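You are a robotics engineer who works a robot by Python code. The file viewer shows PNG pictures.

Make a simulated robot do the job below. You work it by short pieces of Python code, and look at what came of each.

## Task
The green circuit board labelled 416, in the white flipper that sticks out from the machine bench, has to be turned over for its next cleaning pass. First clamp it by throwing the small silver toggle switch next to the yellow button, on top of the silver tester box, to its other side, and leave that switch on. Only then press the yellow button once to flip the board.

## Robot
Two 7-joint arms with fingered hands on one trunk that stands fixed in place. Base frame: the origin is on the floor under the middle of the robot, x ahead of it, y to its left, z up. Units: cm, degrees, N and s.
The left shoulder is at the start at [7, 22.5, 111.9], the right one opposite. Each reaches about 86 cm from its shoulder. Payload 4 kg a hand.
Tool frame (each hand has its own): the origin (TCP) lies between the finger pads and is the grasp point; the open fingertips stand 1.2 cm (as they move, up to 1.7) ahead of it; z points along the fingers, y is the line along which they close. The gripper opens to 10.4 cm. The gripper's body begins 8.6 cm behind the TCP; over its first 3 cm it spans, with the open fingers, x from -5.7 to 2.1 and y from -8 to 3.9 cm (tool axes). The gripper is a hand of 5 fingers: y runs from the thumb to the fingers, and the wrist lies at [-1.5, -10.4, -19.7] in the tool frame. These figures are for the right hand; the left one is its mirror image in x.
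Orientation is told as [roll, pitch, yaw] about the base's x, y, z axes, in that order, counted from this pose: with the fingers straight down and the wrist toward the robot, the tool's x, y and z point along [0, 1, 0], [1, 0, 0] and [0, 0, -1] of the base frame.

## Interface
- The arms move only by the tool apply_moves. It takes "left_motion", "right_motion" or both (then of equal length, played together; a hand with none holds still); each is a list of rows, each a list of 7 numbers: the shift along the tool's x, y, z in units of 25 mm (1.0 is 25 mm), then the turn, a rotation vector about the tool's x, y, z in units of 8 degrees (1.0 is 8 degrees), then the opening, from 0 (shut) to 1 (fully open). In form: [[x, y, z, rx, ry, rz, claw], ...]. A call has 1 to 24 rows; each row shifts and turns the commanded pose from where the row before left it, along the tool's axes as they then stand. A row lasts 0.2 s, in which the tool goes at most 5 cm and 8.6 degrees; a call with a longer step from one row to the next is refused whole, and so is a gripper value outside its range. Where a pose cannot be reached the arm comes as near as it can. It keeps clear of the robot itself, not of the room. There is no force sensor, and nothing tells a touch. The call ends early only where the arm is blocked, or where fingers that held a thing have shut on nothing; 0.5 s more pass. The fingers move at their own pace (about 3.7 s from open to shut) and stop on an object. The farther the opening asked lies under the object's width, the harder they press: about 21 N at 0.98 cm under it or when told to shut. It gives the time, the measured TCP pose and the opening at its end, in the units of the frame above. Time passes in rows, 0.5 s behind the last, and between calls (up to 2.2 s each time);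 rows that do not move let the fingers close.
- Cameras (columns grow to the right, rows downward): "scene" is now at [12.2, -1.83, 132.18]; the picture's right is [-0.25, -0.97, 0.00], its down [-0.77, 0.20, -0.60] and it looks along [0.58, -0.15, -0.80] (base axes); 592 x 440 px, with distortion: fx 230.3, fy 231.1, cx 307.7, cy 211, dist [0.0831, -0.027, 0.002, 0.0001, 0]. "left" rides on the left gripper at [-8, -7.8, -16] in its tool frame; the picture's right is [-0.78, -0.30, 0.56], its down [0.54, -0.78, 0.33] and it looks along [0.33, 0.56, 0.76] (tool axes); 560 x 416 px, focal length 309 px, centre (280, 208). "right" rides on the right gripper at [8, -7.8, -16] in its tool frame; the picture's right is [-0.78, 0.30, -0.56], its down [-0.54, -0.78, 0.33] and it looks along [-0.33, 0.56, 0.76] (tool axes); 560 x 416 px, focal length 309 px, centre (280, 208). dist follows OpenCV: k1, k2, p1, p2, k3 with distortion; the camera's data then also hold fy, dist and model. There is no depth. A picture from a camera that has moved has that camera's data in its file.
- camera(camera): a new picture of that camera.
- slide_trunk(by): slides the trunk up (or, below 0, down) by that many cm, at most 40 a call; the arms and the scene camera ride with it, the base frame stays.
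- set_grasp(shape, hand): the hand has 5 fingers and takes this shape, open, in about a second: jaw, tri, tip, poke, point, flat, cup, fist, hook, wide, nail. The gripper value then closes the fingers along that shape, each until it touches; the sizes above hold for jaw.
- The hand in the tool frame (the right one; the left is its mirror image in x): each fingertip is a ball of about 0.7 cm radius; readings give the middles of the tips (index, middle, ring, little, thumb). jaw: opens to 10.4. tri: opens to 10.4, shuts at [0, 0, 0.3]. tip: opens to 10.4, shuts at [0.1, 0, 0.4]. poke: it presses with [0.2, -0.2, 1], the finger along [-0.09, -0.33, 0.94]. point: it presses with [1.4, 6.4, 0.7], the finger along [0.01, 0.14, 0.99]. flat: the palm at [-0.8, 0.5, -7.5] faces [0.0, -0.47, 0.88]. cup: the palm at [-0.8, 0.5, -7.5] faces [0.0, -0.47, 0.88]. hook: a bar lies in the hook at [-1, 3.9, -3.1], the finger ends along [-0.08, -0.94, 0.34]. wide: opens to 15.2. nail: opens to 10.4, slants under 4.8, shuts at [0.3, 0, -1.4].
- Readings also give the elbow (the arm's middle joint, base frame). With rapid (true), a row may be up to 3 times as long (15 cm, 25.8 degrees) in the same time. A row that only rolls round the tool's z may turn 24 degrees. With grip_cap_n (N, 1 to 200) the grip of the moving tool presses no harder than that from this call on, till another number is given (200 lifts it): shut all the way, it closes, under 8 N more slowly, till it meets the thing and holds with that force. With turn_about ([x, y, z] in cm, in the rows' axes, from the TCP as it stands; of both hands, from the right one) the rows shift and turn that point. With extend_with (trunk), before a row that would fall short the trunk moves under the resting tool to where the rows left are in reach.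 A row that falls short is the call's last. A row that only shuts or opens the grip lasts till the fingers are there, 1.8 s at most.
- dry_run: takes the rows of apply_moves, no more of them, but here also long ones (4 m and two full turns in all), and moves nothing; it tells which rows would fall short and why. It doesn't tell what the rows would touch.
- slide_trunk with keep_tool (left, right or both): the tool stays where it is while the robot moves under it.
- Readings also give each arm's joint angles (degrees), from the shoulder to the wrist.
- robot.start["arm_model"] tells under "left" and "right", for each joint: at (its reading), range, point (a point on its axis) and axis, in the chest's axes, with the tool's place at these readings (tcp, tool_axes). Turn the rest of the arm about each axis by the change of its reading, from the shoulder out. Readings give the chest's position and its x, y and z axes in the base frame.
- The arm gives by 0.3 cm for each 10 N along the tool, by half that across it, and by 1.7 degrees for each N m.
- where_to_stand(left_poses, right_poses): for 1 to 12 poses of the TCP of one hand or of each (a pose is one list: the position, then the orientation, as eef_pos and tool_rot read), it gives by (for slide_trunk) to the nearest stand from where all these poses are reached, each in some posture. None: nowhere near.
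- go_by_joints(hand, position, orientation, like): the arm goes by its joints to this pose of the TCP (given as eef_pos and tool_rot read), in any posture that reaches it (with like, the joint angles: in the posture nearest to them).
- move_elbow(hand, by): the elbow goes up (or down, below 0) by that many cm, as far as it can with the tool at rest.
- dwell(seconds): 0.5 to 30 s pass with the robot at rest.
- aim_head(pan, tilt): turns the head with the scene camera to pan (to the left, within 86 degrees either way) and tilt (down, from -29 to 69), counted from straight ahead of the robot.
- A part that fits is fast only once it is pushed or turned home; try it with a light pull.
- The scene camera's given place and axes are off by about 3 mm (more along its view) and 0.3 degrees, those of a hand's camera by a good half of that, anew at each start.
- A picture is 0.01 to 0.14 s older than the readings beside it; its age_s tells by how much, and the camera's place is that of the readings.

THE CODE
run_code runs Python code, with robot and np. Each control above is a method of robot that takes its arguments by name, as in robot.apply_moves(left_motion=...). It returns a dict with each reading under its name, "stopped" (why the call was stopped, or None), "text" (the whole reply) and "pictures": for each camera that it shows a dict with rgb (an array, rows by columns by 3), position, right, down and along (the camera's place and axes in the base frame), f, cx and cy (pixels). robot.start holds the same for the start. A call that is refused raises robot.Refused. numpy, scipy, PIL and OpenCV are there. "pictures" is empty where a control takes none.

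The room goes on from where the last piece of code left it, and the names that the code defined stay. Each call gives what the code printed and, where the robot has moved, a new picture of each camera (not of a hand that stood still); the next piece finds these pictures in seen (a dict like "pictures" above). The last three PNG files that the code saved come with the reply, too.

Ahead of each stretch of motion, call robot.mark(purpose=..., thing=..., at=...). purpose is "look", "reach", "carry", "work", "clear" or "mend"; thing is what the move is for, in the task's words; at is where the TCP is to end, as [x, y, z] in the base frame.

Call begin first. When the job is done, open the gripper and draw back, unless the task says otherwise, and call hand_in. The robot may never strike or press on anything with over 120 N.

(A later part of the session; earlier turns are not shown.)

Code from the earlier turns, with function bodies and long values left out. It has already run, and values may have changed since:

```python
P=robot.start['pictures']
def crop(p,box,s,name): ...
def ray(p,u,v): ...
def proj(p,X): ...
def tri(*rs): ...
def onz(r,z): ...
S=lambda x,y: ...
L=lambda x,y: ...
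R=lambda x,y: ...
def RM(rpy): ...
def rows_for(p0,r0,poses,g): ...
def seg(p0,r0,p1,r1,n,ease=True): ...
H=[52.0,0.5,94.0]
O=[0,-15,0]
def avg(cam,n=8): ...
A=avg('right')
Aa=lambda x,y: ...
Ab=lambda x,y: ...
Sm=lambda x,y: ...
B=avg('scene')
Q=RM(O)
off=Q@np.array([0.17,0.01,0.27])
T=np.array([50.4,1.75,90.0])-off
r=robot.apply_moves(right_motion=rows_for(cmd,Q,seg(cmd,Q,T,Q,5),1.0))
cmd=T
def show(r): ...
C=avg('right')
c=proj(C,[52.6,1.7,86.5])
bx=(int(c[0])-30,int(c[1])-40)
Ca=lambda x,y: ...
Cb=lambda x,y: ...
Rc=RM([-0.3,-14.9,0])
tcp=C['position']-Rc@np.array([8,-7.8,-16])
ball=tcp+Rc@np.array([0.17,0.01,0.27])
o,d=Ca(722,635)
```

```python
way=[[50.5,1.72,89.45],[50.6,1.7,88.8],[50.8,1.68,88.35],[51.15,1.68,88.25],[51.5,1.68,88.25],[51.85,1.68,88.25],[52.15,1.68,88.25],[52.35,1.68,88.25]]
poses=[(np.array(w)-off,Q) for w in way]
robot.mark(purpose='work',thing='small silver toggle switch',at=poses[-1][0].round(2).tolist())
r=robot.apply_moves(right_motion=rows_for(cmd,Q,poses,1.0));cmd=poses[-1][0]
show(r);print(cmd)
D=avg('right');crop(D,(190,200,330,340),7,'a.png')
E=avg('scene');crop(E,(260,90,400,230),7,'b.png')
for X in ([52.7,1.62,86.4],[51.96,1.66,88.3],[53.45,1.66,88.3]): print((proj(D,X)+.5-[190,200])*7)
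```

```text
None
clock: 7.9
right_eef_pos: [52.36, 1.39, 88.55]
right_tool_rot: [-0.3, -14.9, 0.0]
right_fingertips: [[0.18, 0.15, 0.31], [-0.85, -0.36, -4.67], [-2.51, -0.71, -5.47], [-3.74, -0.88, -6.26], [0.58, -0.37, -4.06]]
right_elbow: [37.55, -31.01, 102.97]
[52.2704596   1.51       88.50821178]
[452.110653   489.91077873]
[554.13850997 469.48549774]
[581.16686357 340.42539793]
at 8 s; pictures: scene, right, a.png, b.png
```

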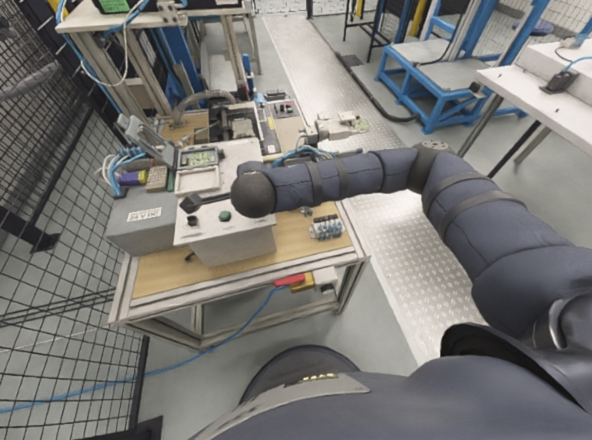

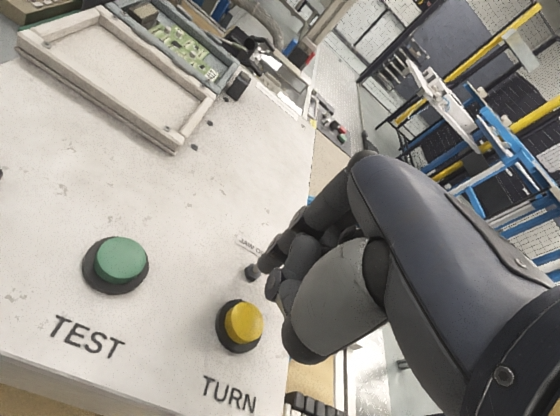

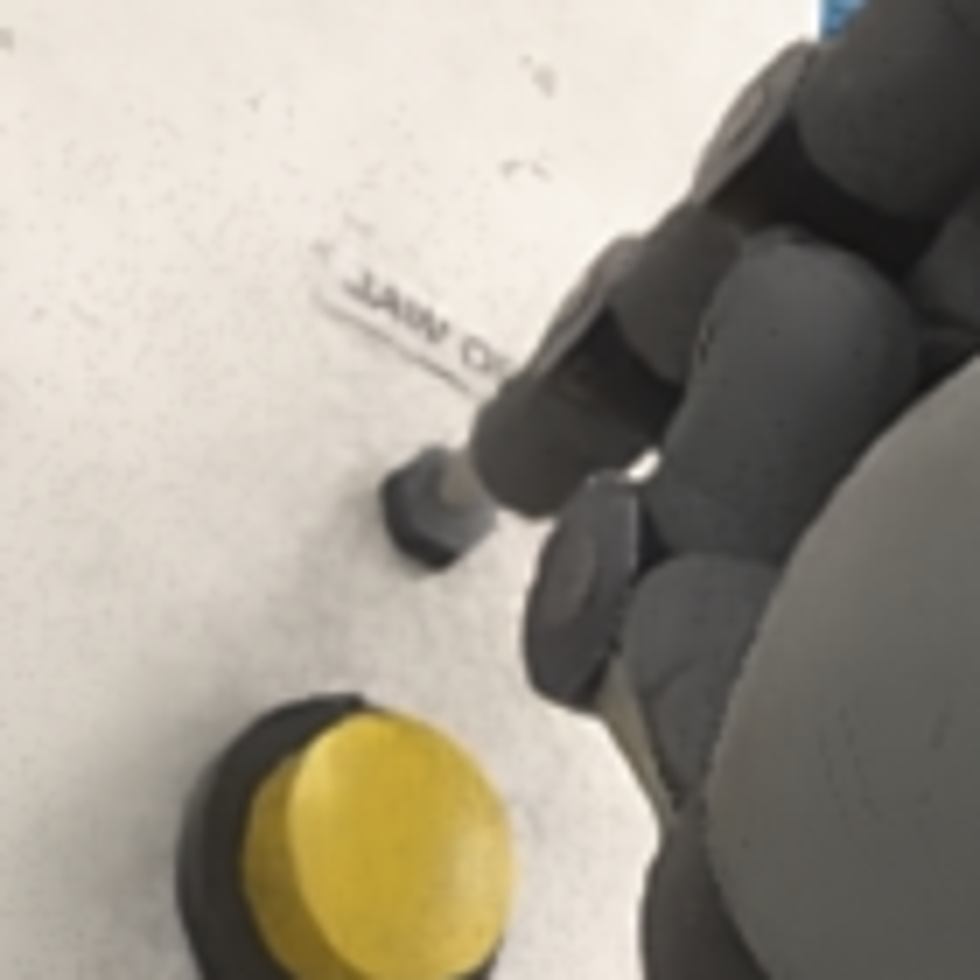

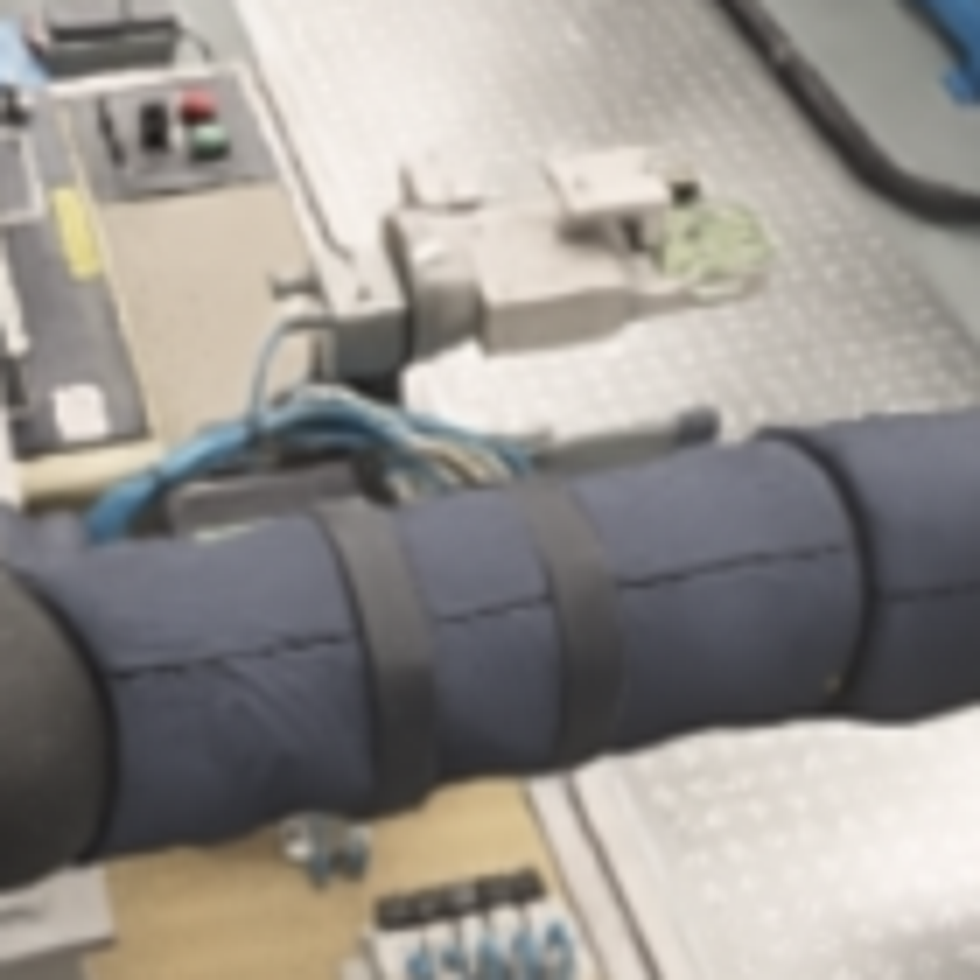

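```python
way=[[52.0,1.68,88.5],[51.3,1.68,89.2],[50.4,1.68,89.8],[49.4,1.68,90.0],[48.7,1.7,89.9]]
poses=[(np.array(w)-off,Q) for w in way]
robot.mark(purpose='reach',thing='yellow button',at=poses[-1][0].round(2).tolist())
r=robot.apply_moves(right_motion=rows_for(cmd,Q,poses,1.0));cmd=poses[-1][0]
show(r);print(cmd)
F=avg('right');crop(F,(190,190,330,330),7,'a.png')
G=avg('scene');crop(G,(300,95,380,155),12,'b.png');crop(P['scene'],(300,95,380,155),12,'c.png')
for X in ([52.7,1.62,86.4],[51.96,1.66,88.3],[53.45,1.66,88.3]): print((proj(F,X)+.5-[190,190])*7)
```

```text
None
clock: 9.3
right_eef_pos: [48.75, 1.4, 90.1]
right_tool_rot: [-0.2, -14.9, 0.0]
right_fingertips: [[0.24, -0.12, 0.26], [-0.85, -0.36, -4.67], [-2.51, -0.71, -5.47], [-3.74, -0.88, -6.26], [0.58, -0.37, -4.06]]
right_elbow: [37.78, -30.4, 103.1]
[48.6204596   1.53       90.15821178]
[434.36442243 373.40131207]
[518.95023931 342.1536498 ]
[543.56954007 241.89942576]
at 9 s; pictures: scene, right, a.png, b.png, c.png
```

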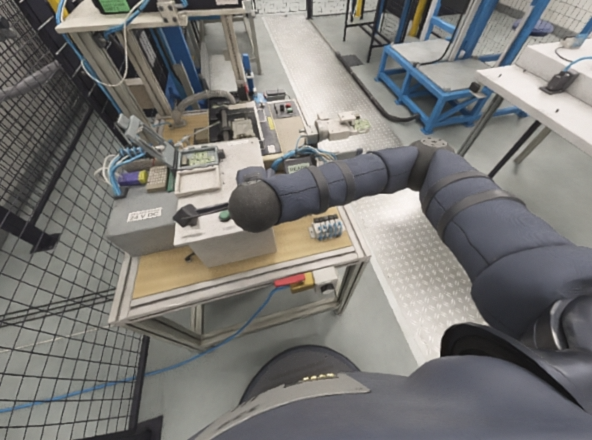

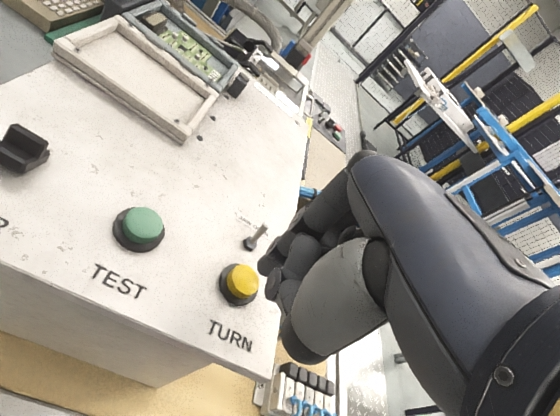

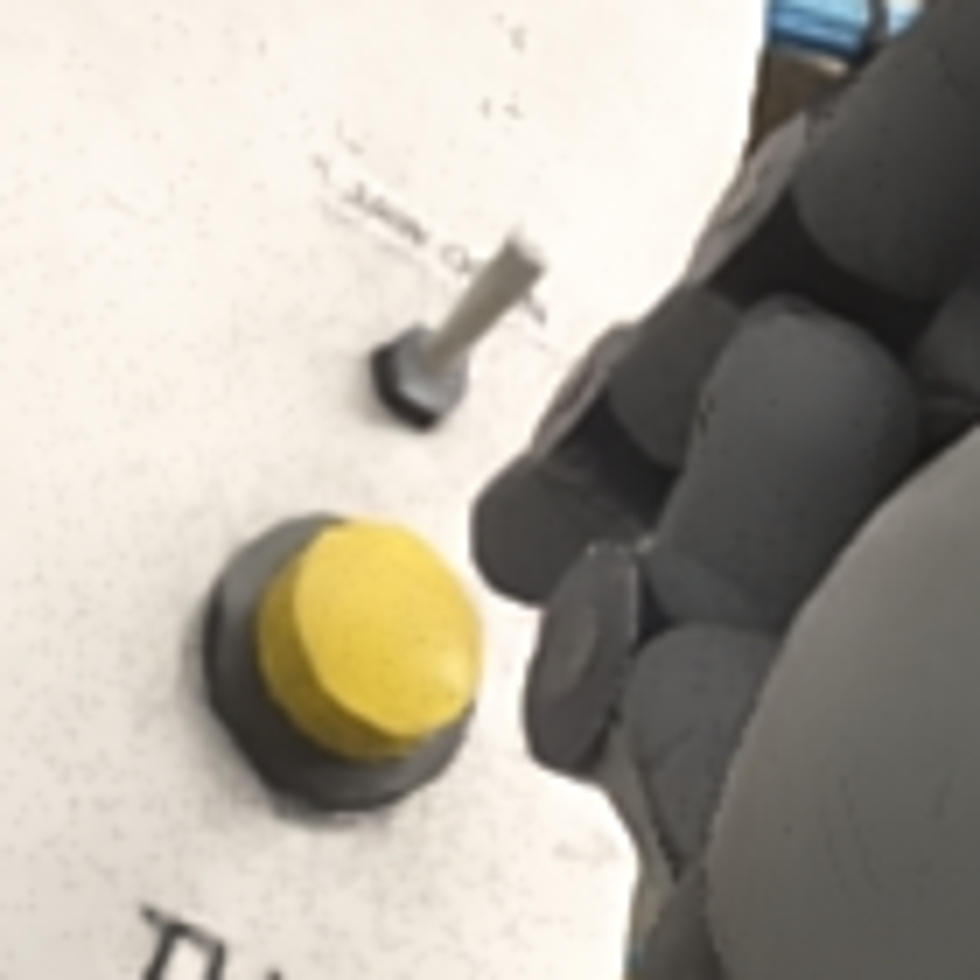

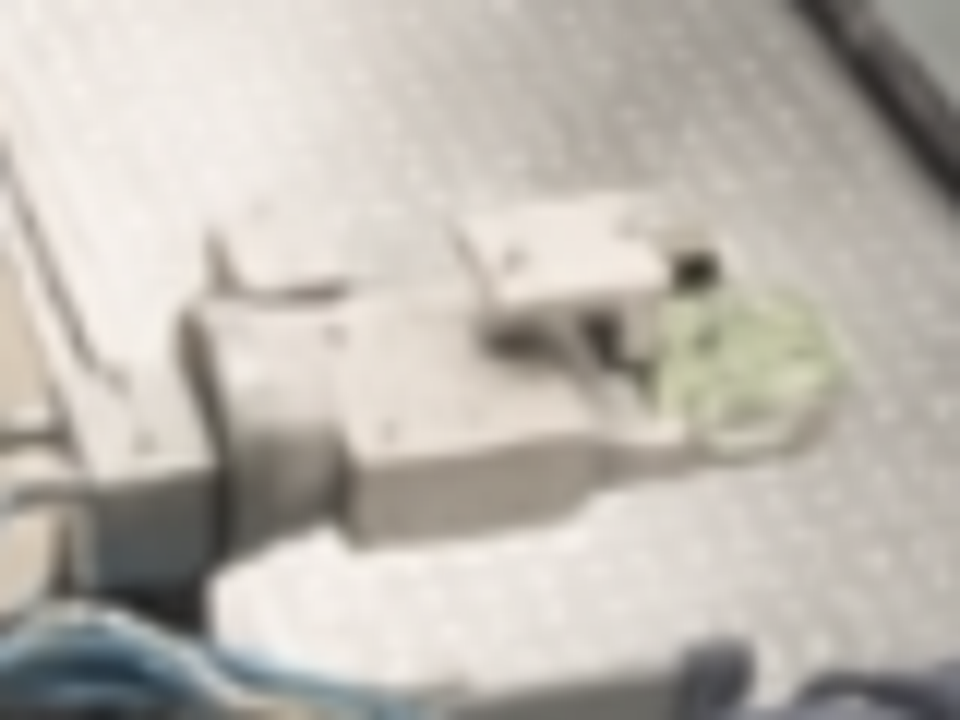

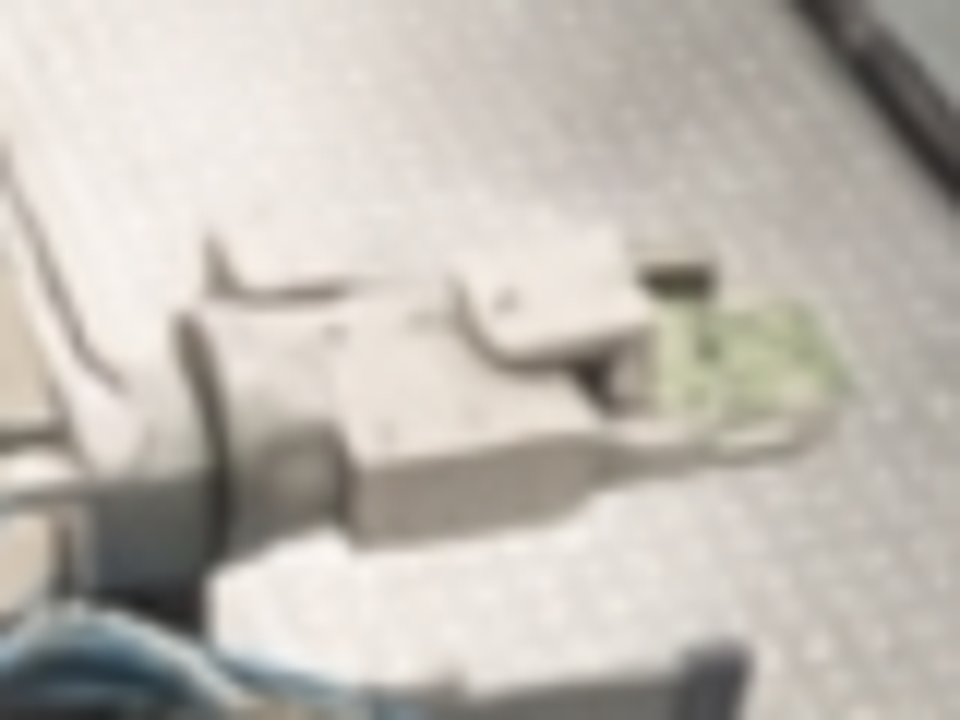

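```python
Fa=lambda x,y:ray(F,190+x/7-.5,190+y/7-.5)
Da=lambda x,y:ray(D,190+x/7-.5,200+y/7-.5)
print(tri(Ab(303,642),Cb(422,677),Fa(388,629),Da(402,848)))
print(tri(Ab(303,642),Cb(422,677),Fa(388,629),Da(402,848),Sm(395,512)))
print('T',tri(Ab(52,930),Cb(198,945),Fa(143,908)))
print('speck',tri(Ab(512,30),Cb(548,107),Fa(518,38),Da(545,80)))
```

```text
(array([48.87,  1.63, 87.11]), [0.04, 0.03, 0.07, 0.07])
(array([48.54,  1.91, 87.73]), [0.13, 0.03, 0.08, 0.09, 0.08])
T (array([45.78,  2.75, 86.17]), [0.04, 0.04, 0.07])
speck (array([59.2 ,  1.43, 85.83]), [0.05, 0.06, 0.08, 0.07])
at 9 s; pictures: none, as the robot has not moved
```

```python
way=[[48.8,1.7,z] for z in (89.3,88.6,88.1,87.75,87.45)]
poses=[(np.array(w)-off,Q) for w in way]
robot.mark(purpose='work',thing='yellow button',at=poses[-1][0].round(2).tolist())
r=robot.apply_moves(right_motion=rows_for(cmd,Q,poses,1.0));cmd=poses[-1][0]
show(r);print(cmd)
F2=avg('right',3);crop(F2,(190,190,330,330),7,'a.png')
G2=avg('scene',3);crop(G2,(300,95,380,155),12,'b.png')
```

```text
None
clock: 10.8
right_eef_pos: [48.72, 1.49, 87.87]
right_tool_rot: [-0.2, -14.9, 0.0]
right_fingertips: [[0.26, -0.02, 0.21], [-0.85, -0.36, -4.67], [-2.51, -0.71, -5.47], [-3.74, -0.88, -6.26], [0.58, -0.37, -4.06]]
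right_elbow: [37.29, -30.77, 101.97]
[48.7204596   1.53       87.70821178]
at 11 s; pictures: scene, right, a.png, b.png
```

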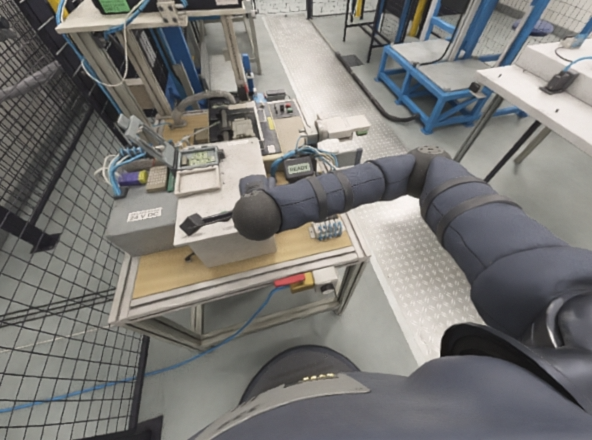

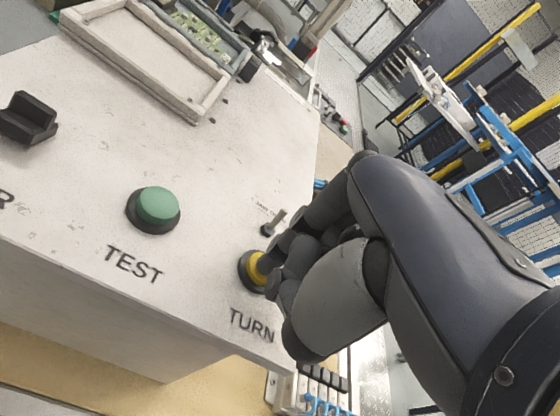

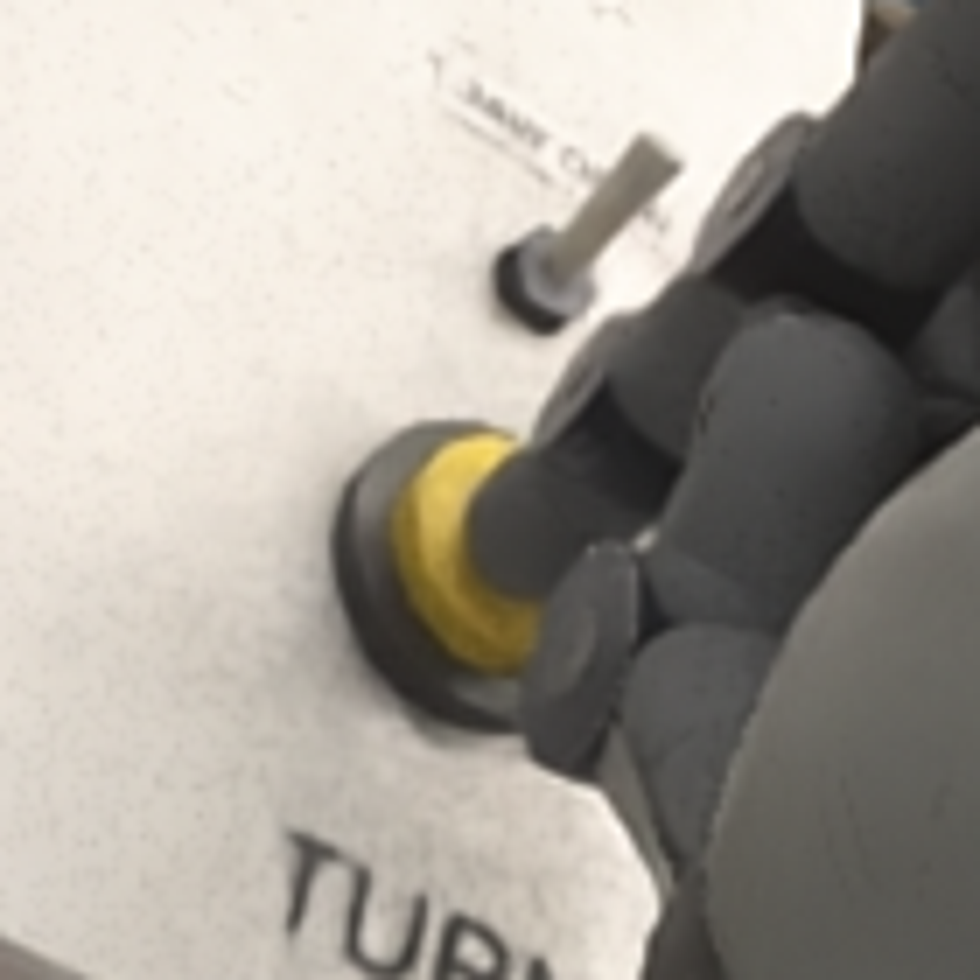

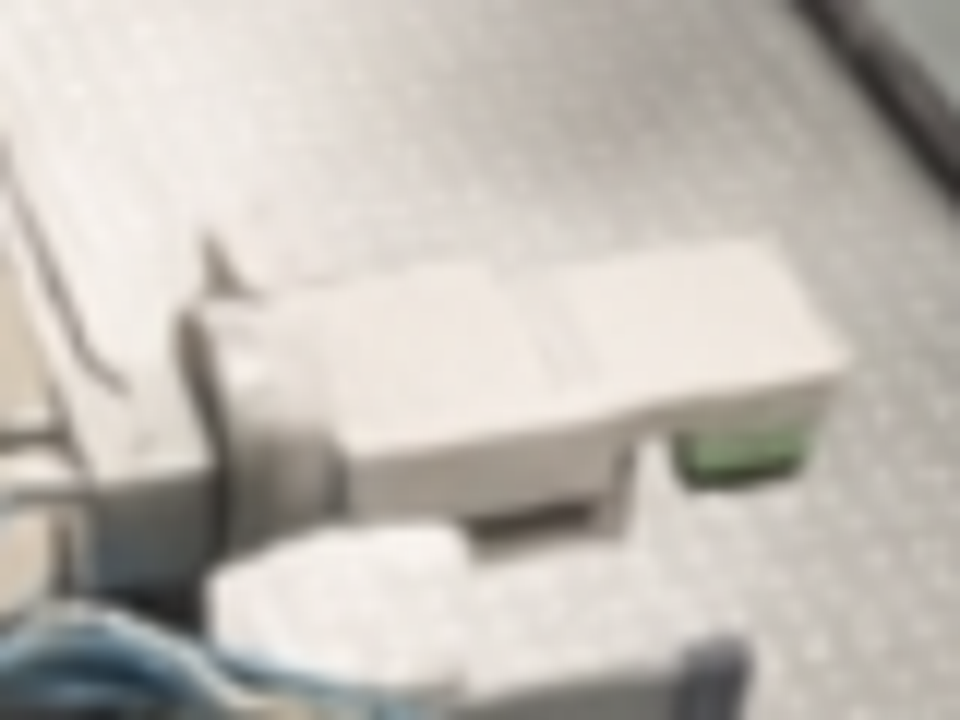

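```python
end=np.array([49.0,-16.0,110.0]);c1=cmd+[0,0,14]
poses=[]
n=12
for i in range(1,n+1):
    t=i/n;t=0.4*t+0.6*(3*t*t-2*t**3)
    poses.append(((1-t)**2*cmd+2*t*(1-t)*c1+t*t*end,Q))
rows=rows_for(cmd,Q,poses,1.0)
d=robot.dry_run(right_motion=rows)['text'];print(d)
assert 'every row is in reach' in d
robot.mark(purpose='clear',thing='yellow button',at=end.tolist())
r=robot.apply_moves(right_motion=rows);cmd=end;show(r)
r=robot.set_grasp(shape='jaw',hand='right');show(r);print(r['right_gripper_width'])
F3=avg('right',3);G3=avg('scene',6)
crop(G3,(230,95,390,235),6,'a.png');crop(F3,(0,100,400,416),3,'b.png')
```

```text
every row is in reach
right fingertips at the last pose, as now bent (base frame): [[49.1, -15.8, 109.7], [47.4, -17.0, 114.4], [46.9, -18.6, 115.1], [46.7, -19.8, 115.8], [47.7, -15.5, 113.9]]
None
clock: 14.0
right_eef_pos: [49.0, -16.11, 110.01]
right_tool_rot: [-0.1, -15.0, 0.2]
right_fingertips: [[0.26, -0.02, 0.21], [-0.85, -0.36, -4.67], [-2.51, -0.71, -5.47], [-3.74, -0.88, -6.26], [0.58, -0.37, -4.06]]
right_elbow: [29.65, -46.24, 115.31]
None
clock: 14.9
right_eef_pos: [49.03, -16.07, 109.99]
right_tool_rot: [-0.1, -15.0, 0.1]
right_fingertips: [[0.39, 5.55, 0.4], [-1.16, 5.61, 0.39], [-2.69, 5.13, 0.17], [-4.4, 4.79, -1.53], [-0.04, -5.67, 0.35]]
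right_elbow: [29.7, -46.3, 115.2]
9.68
at 15 s; pictures: scene, right, a.png, b.png
```

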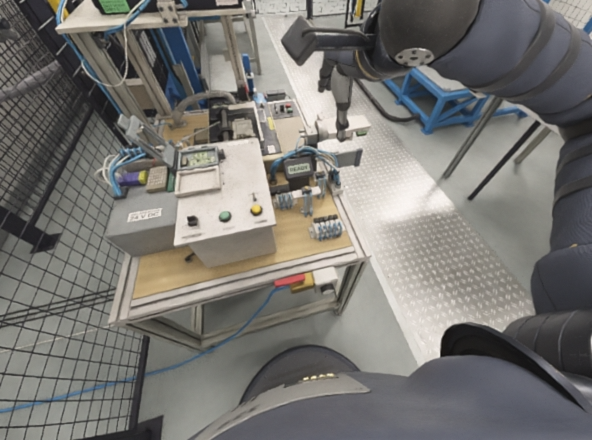

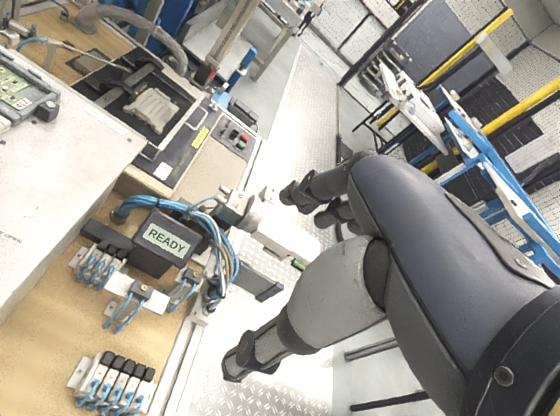

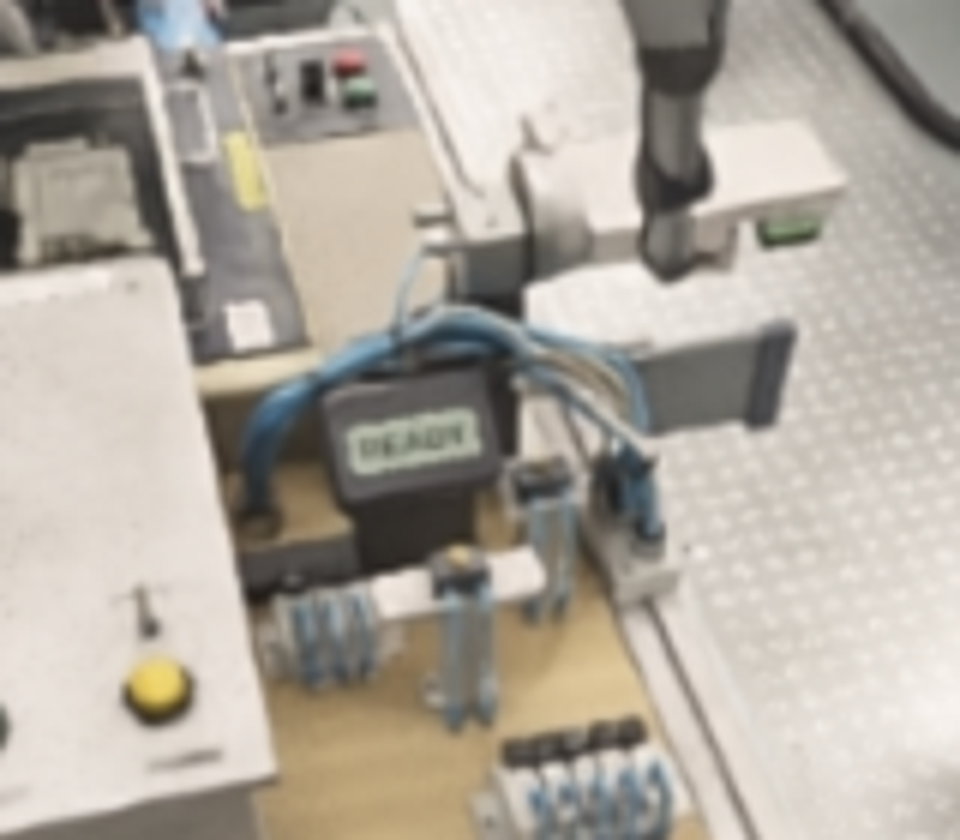

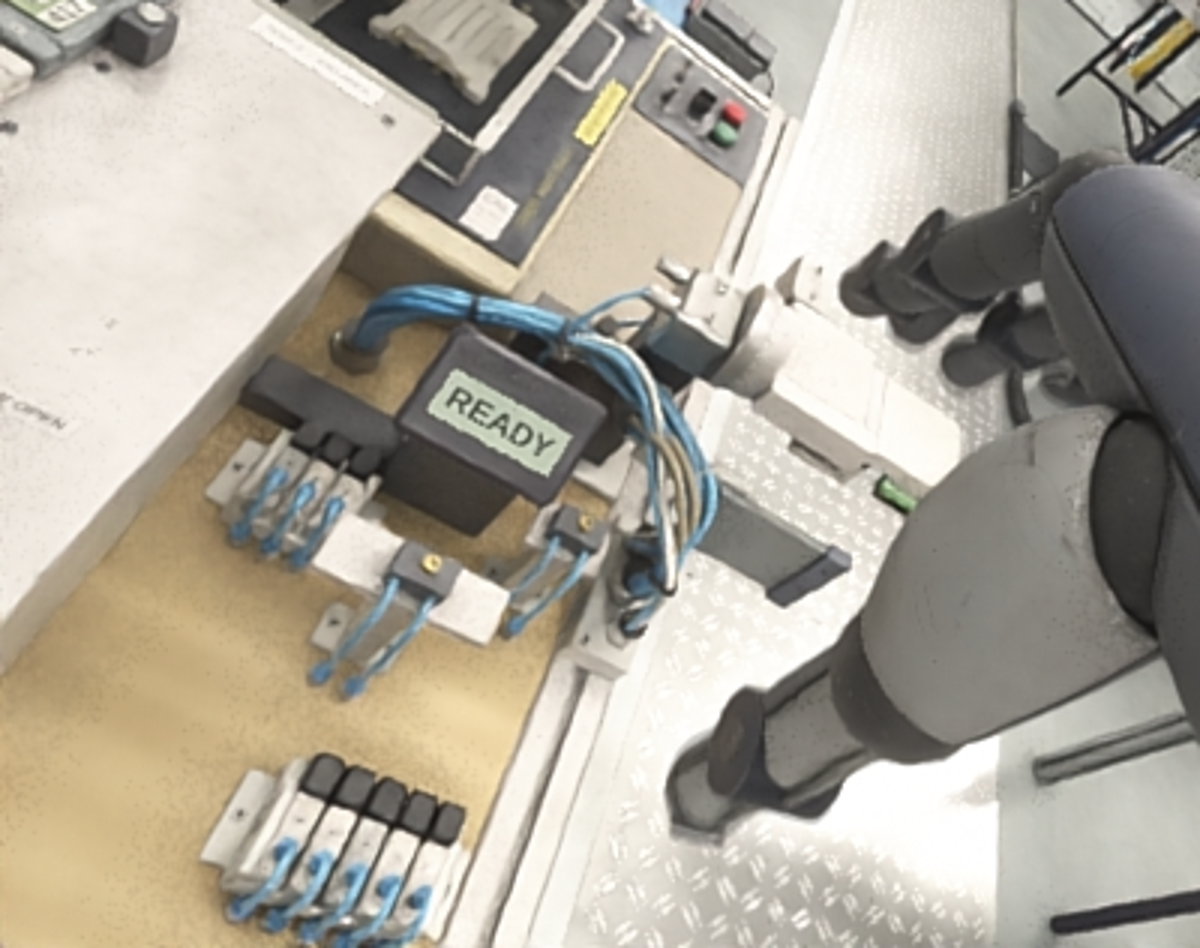

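Request:
hand_in()

```text
Handed in.
```

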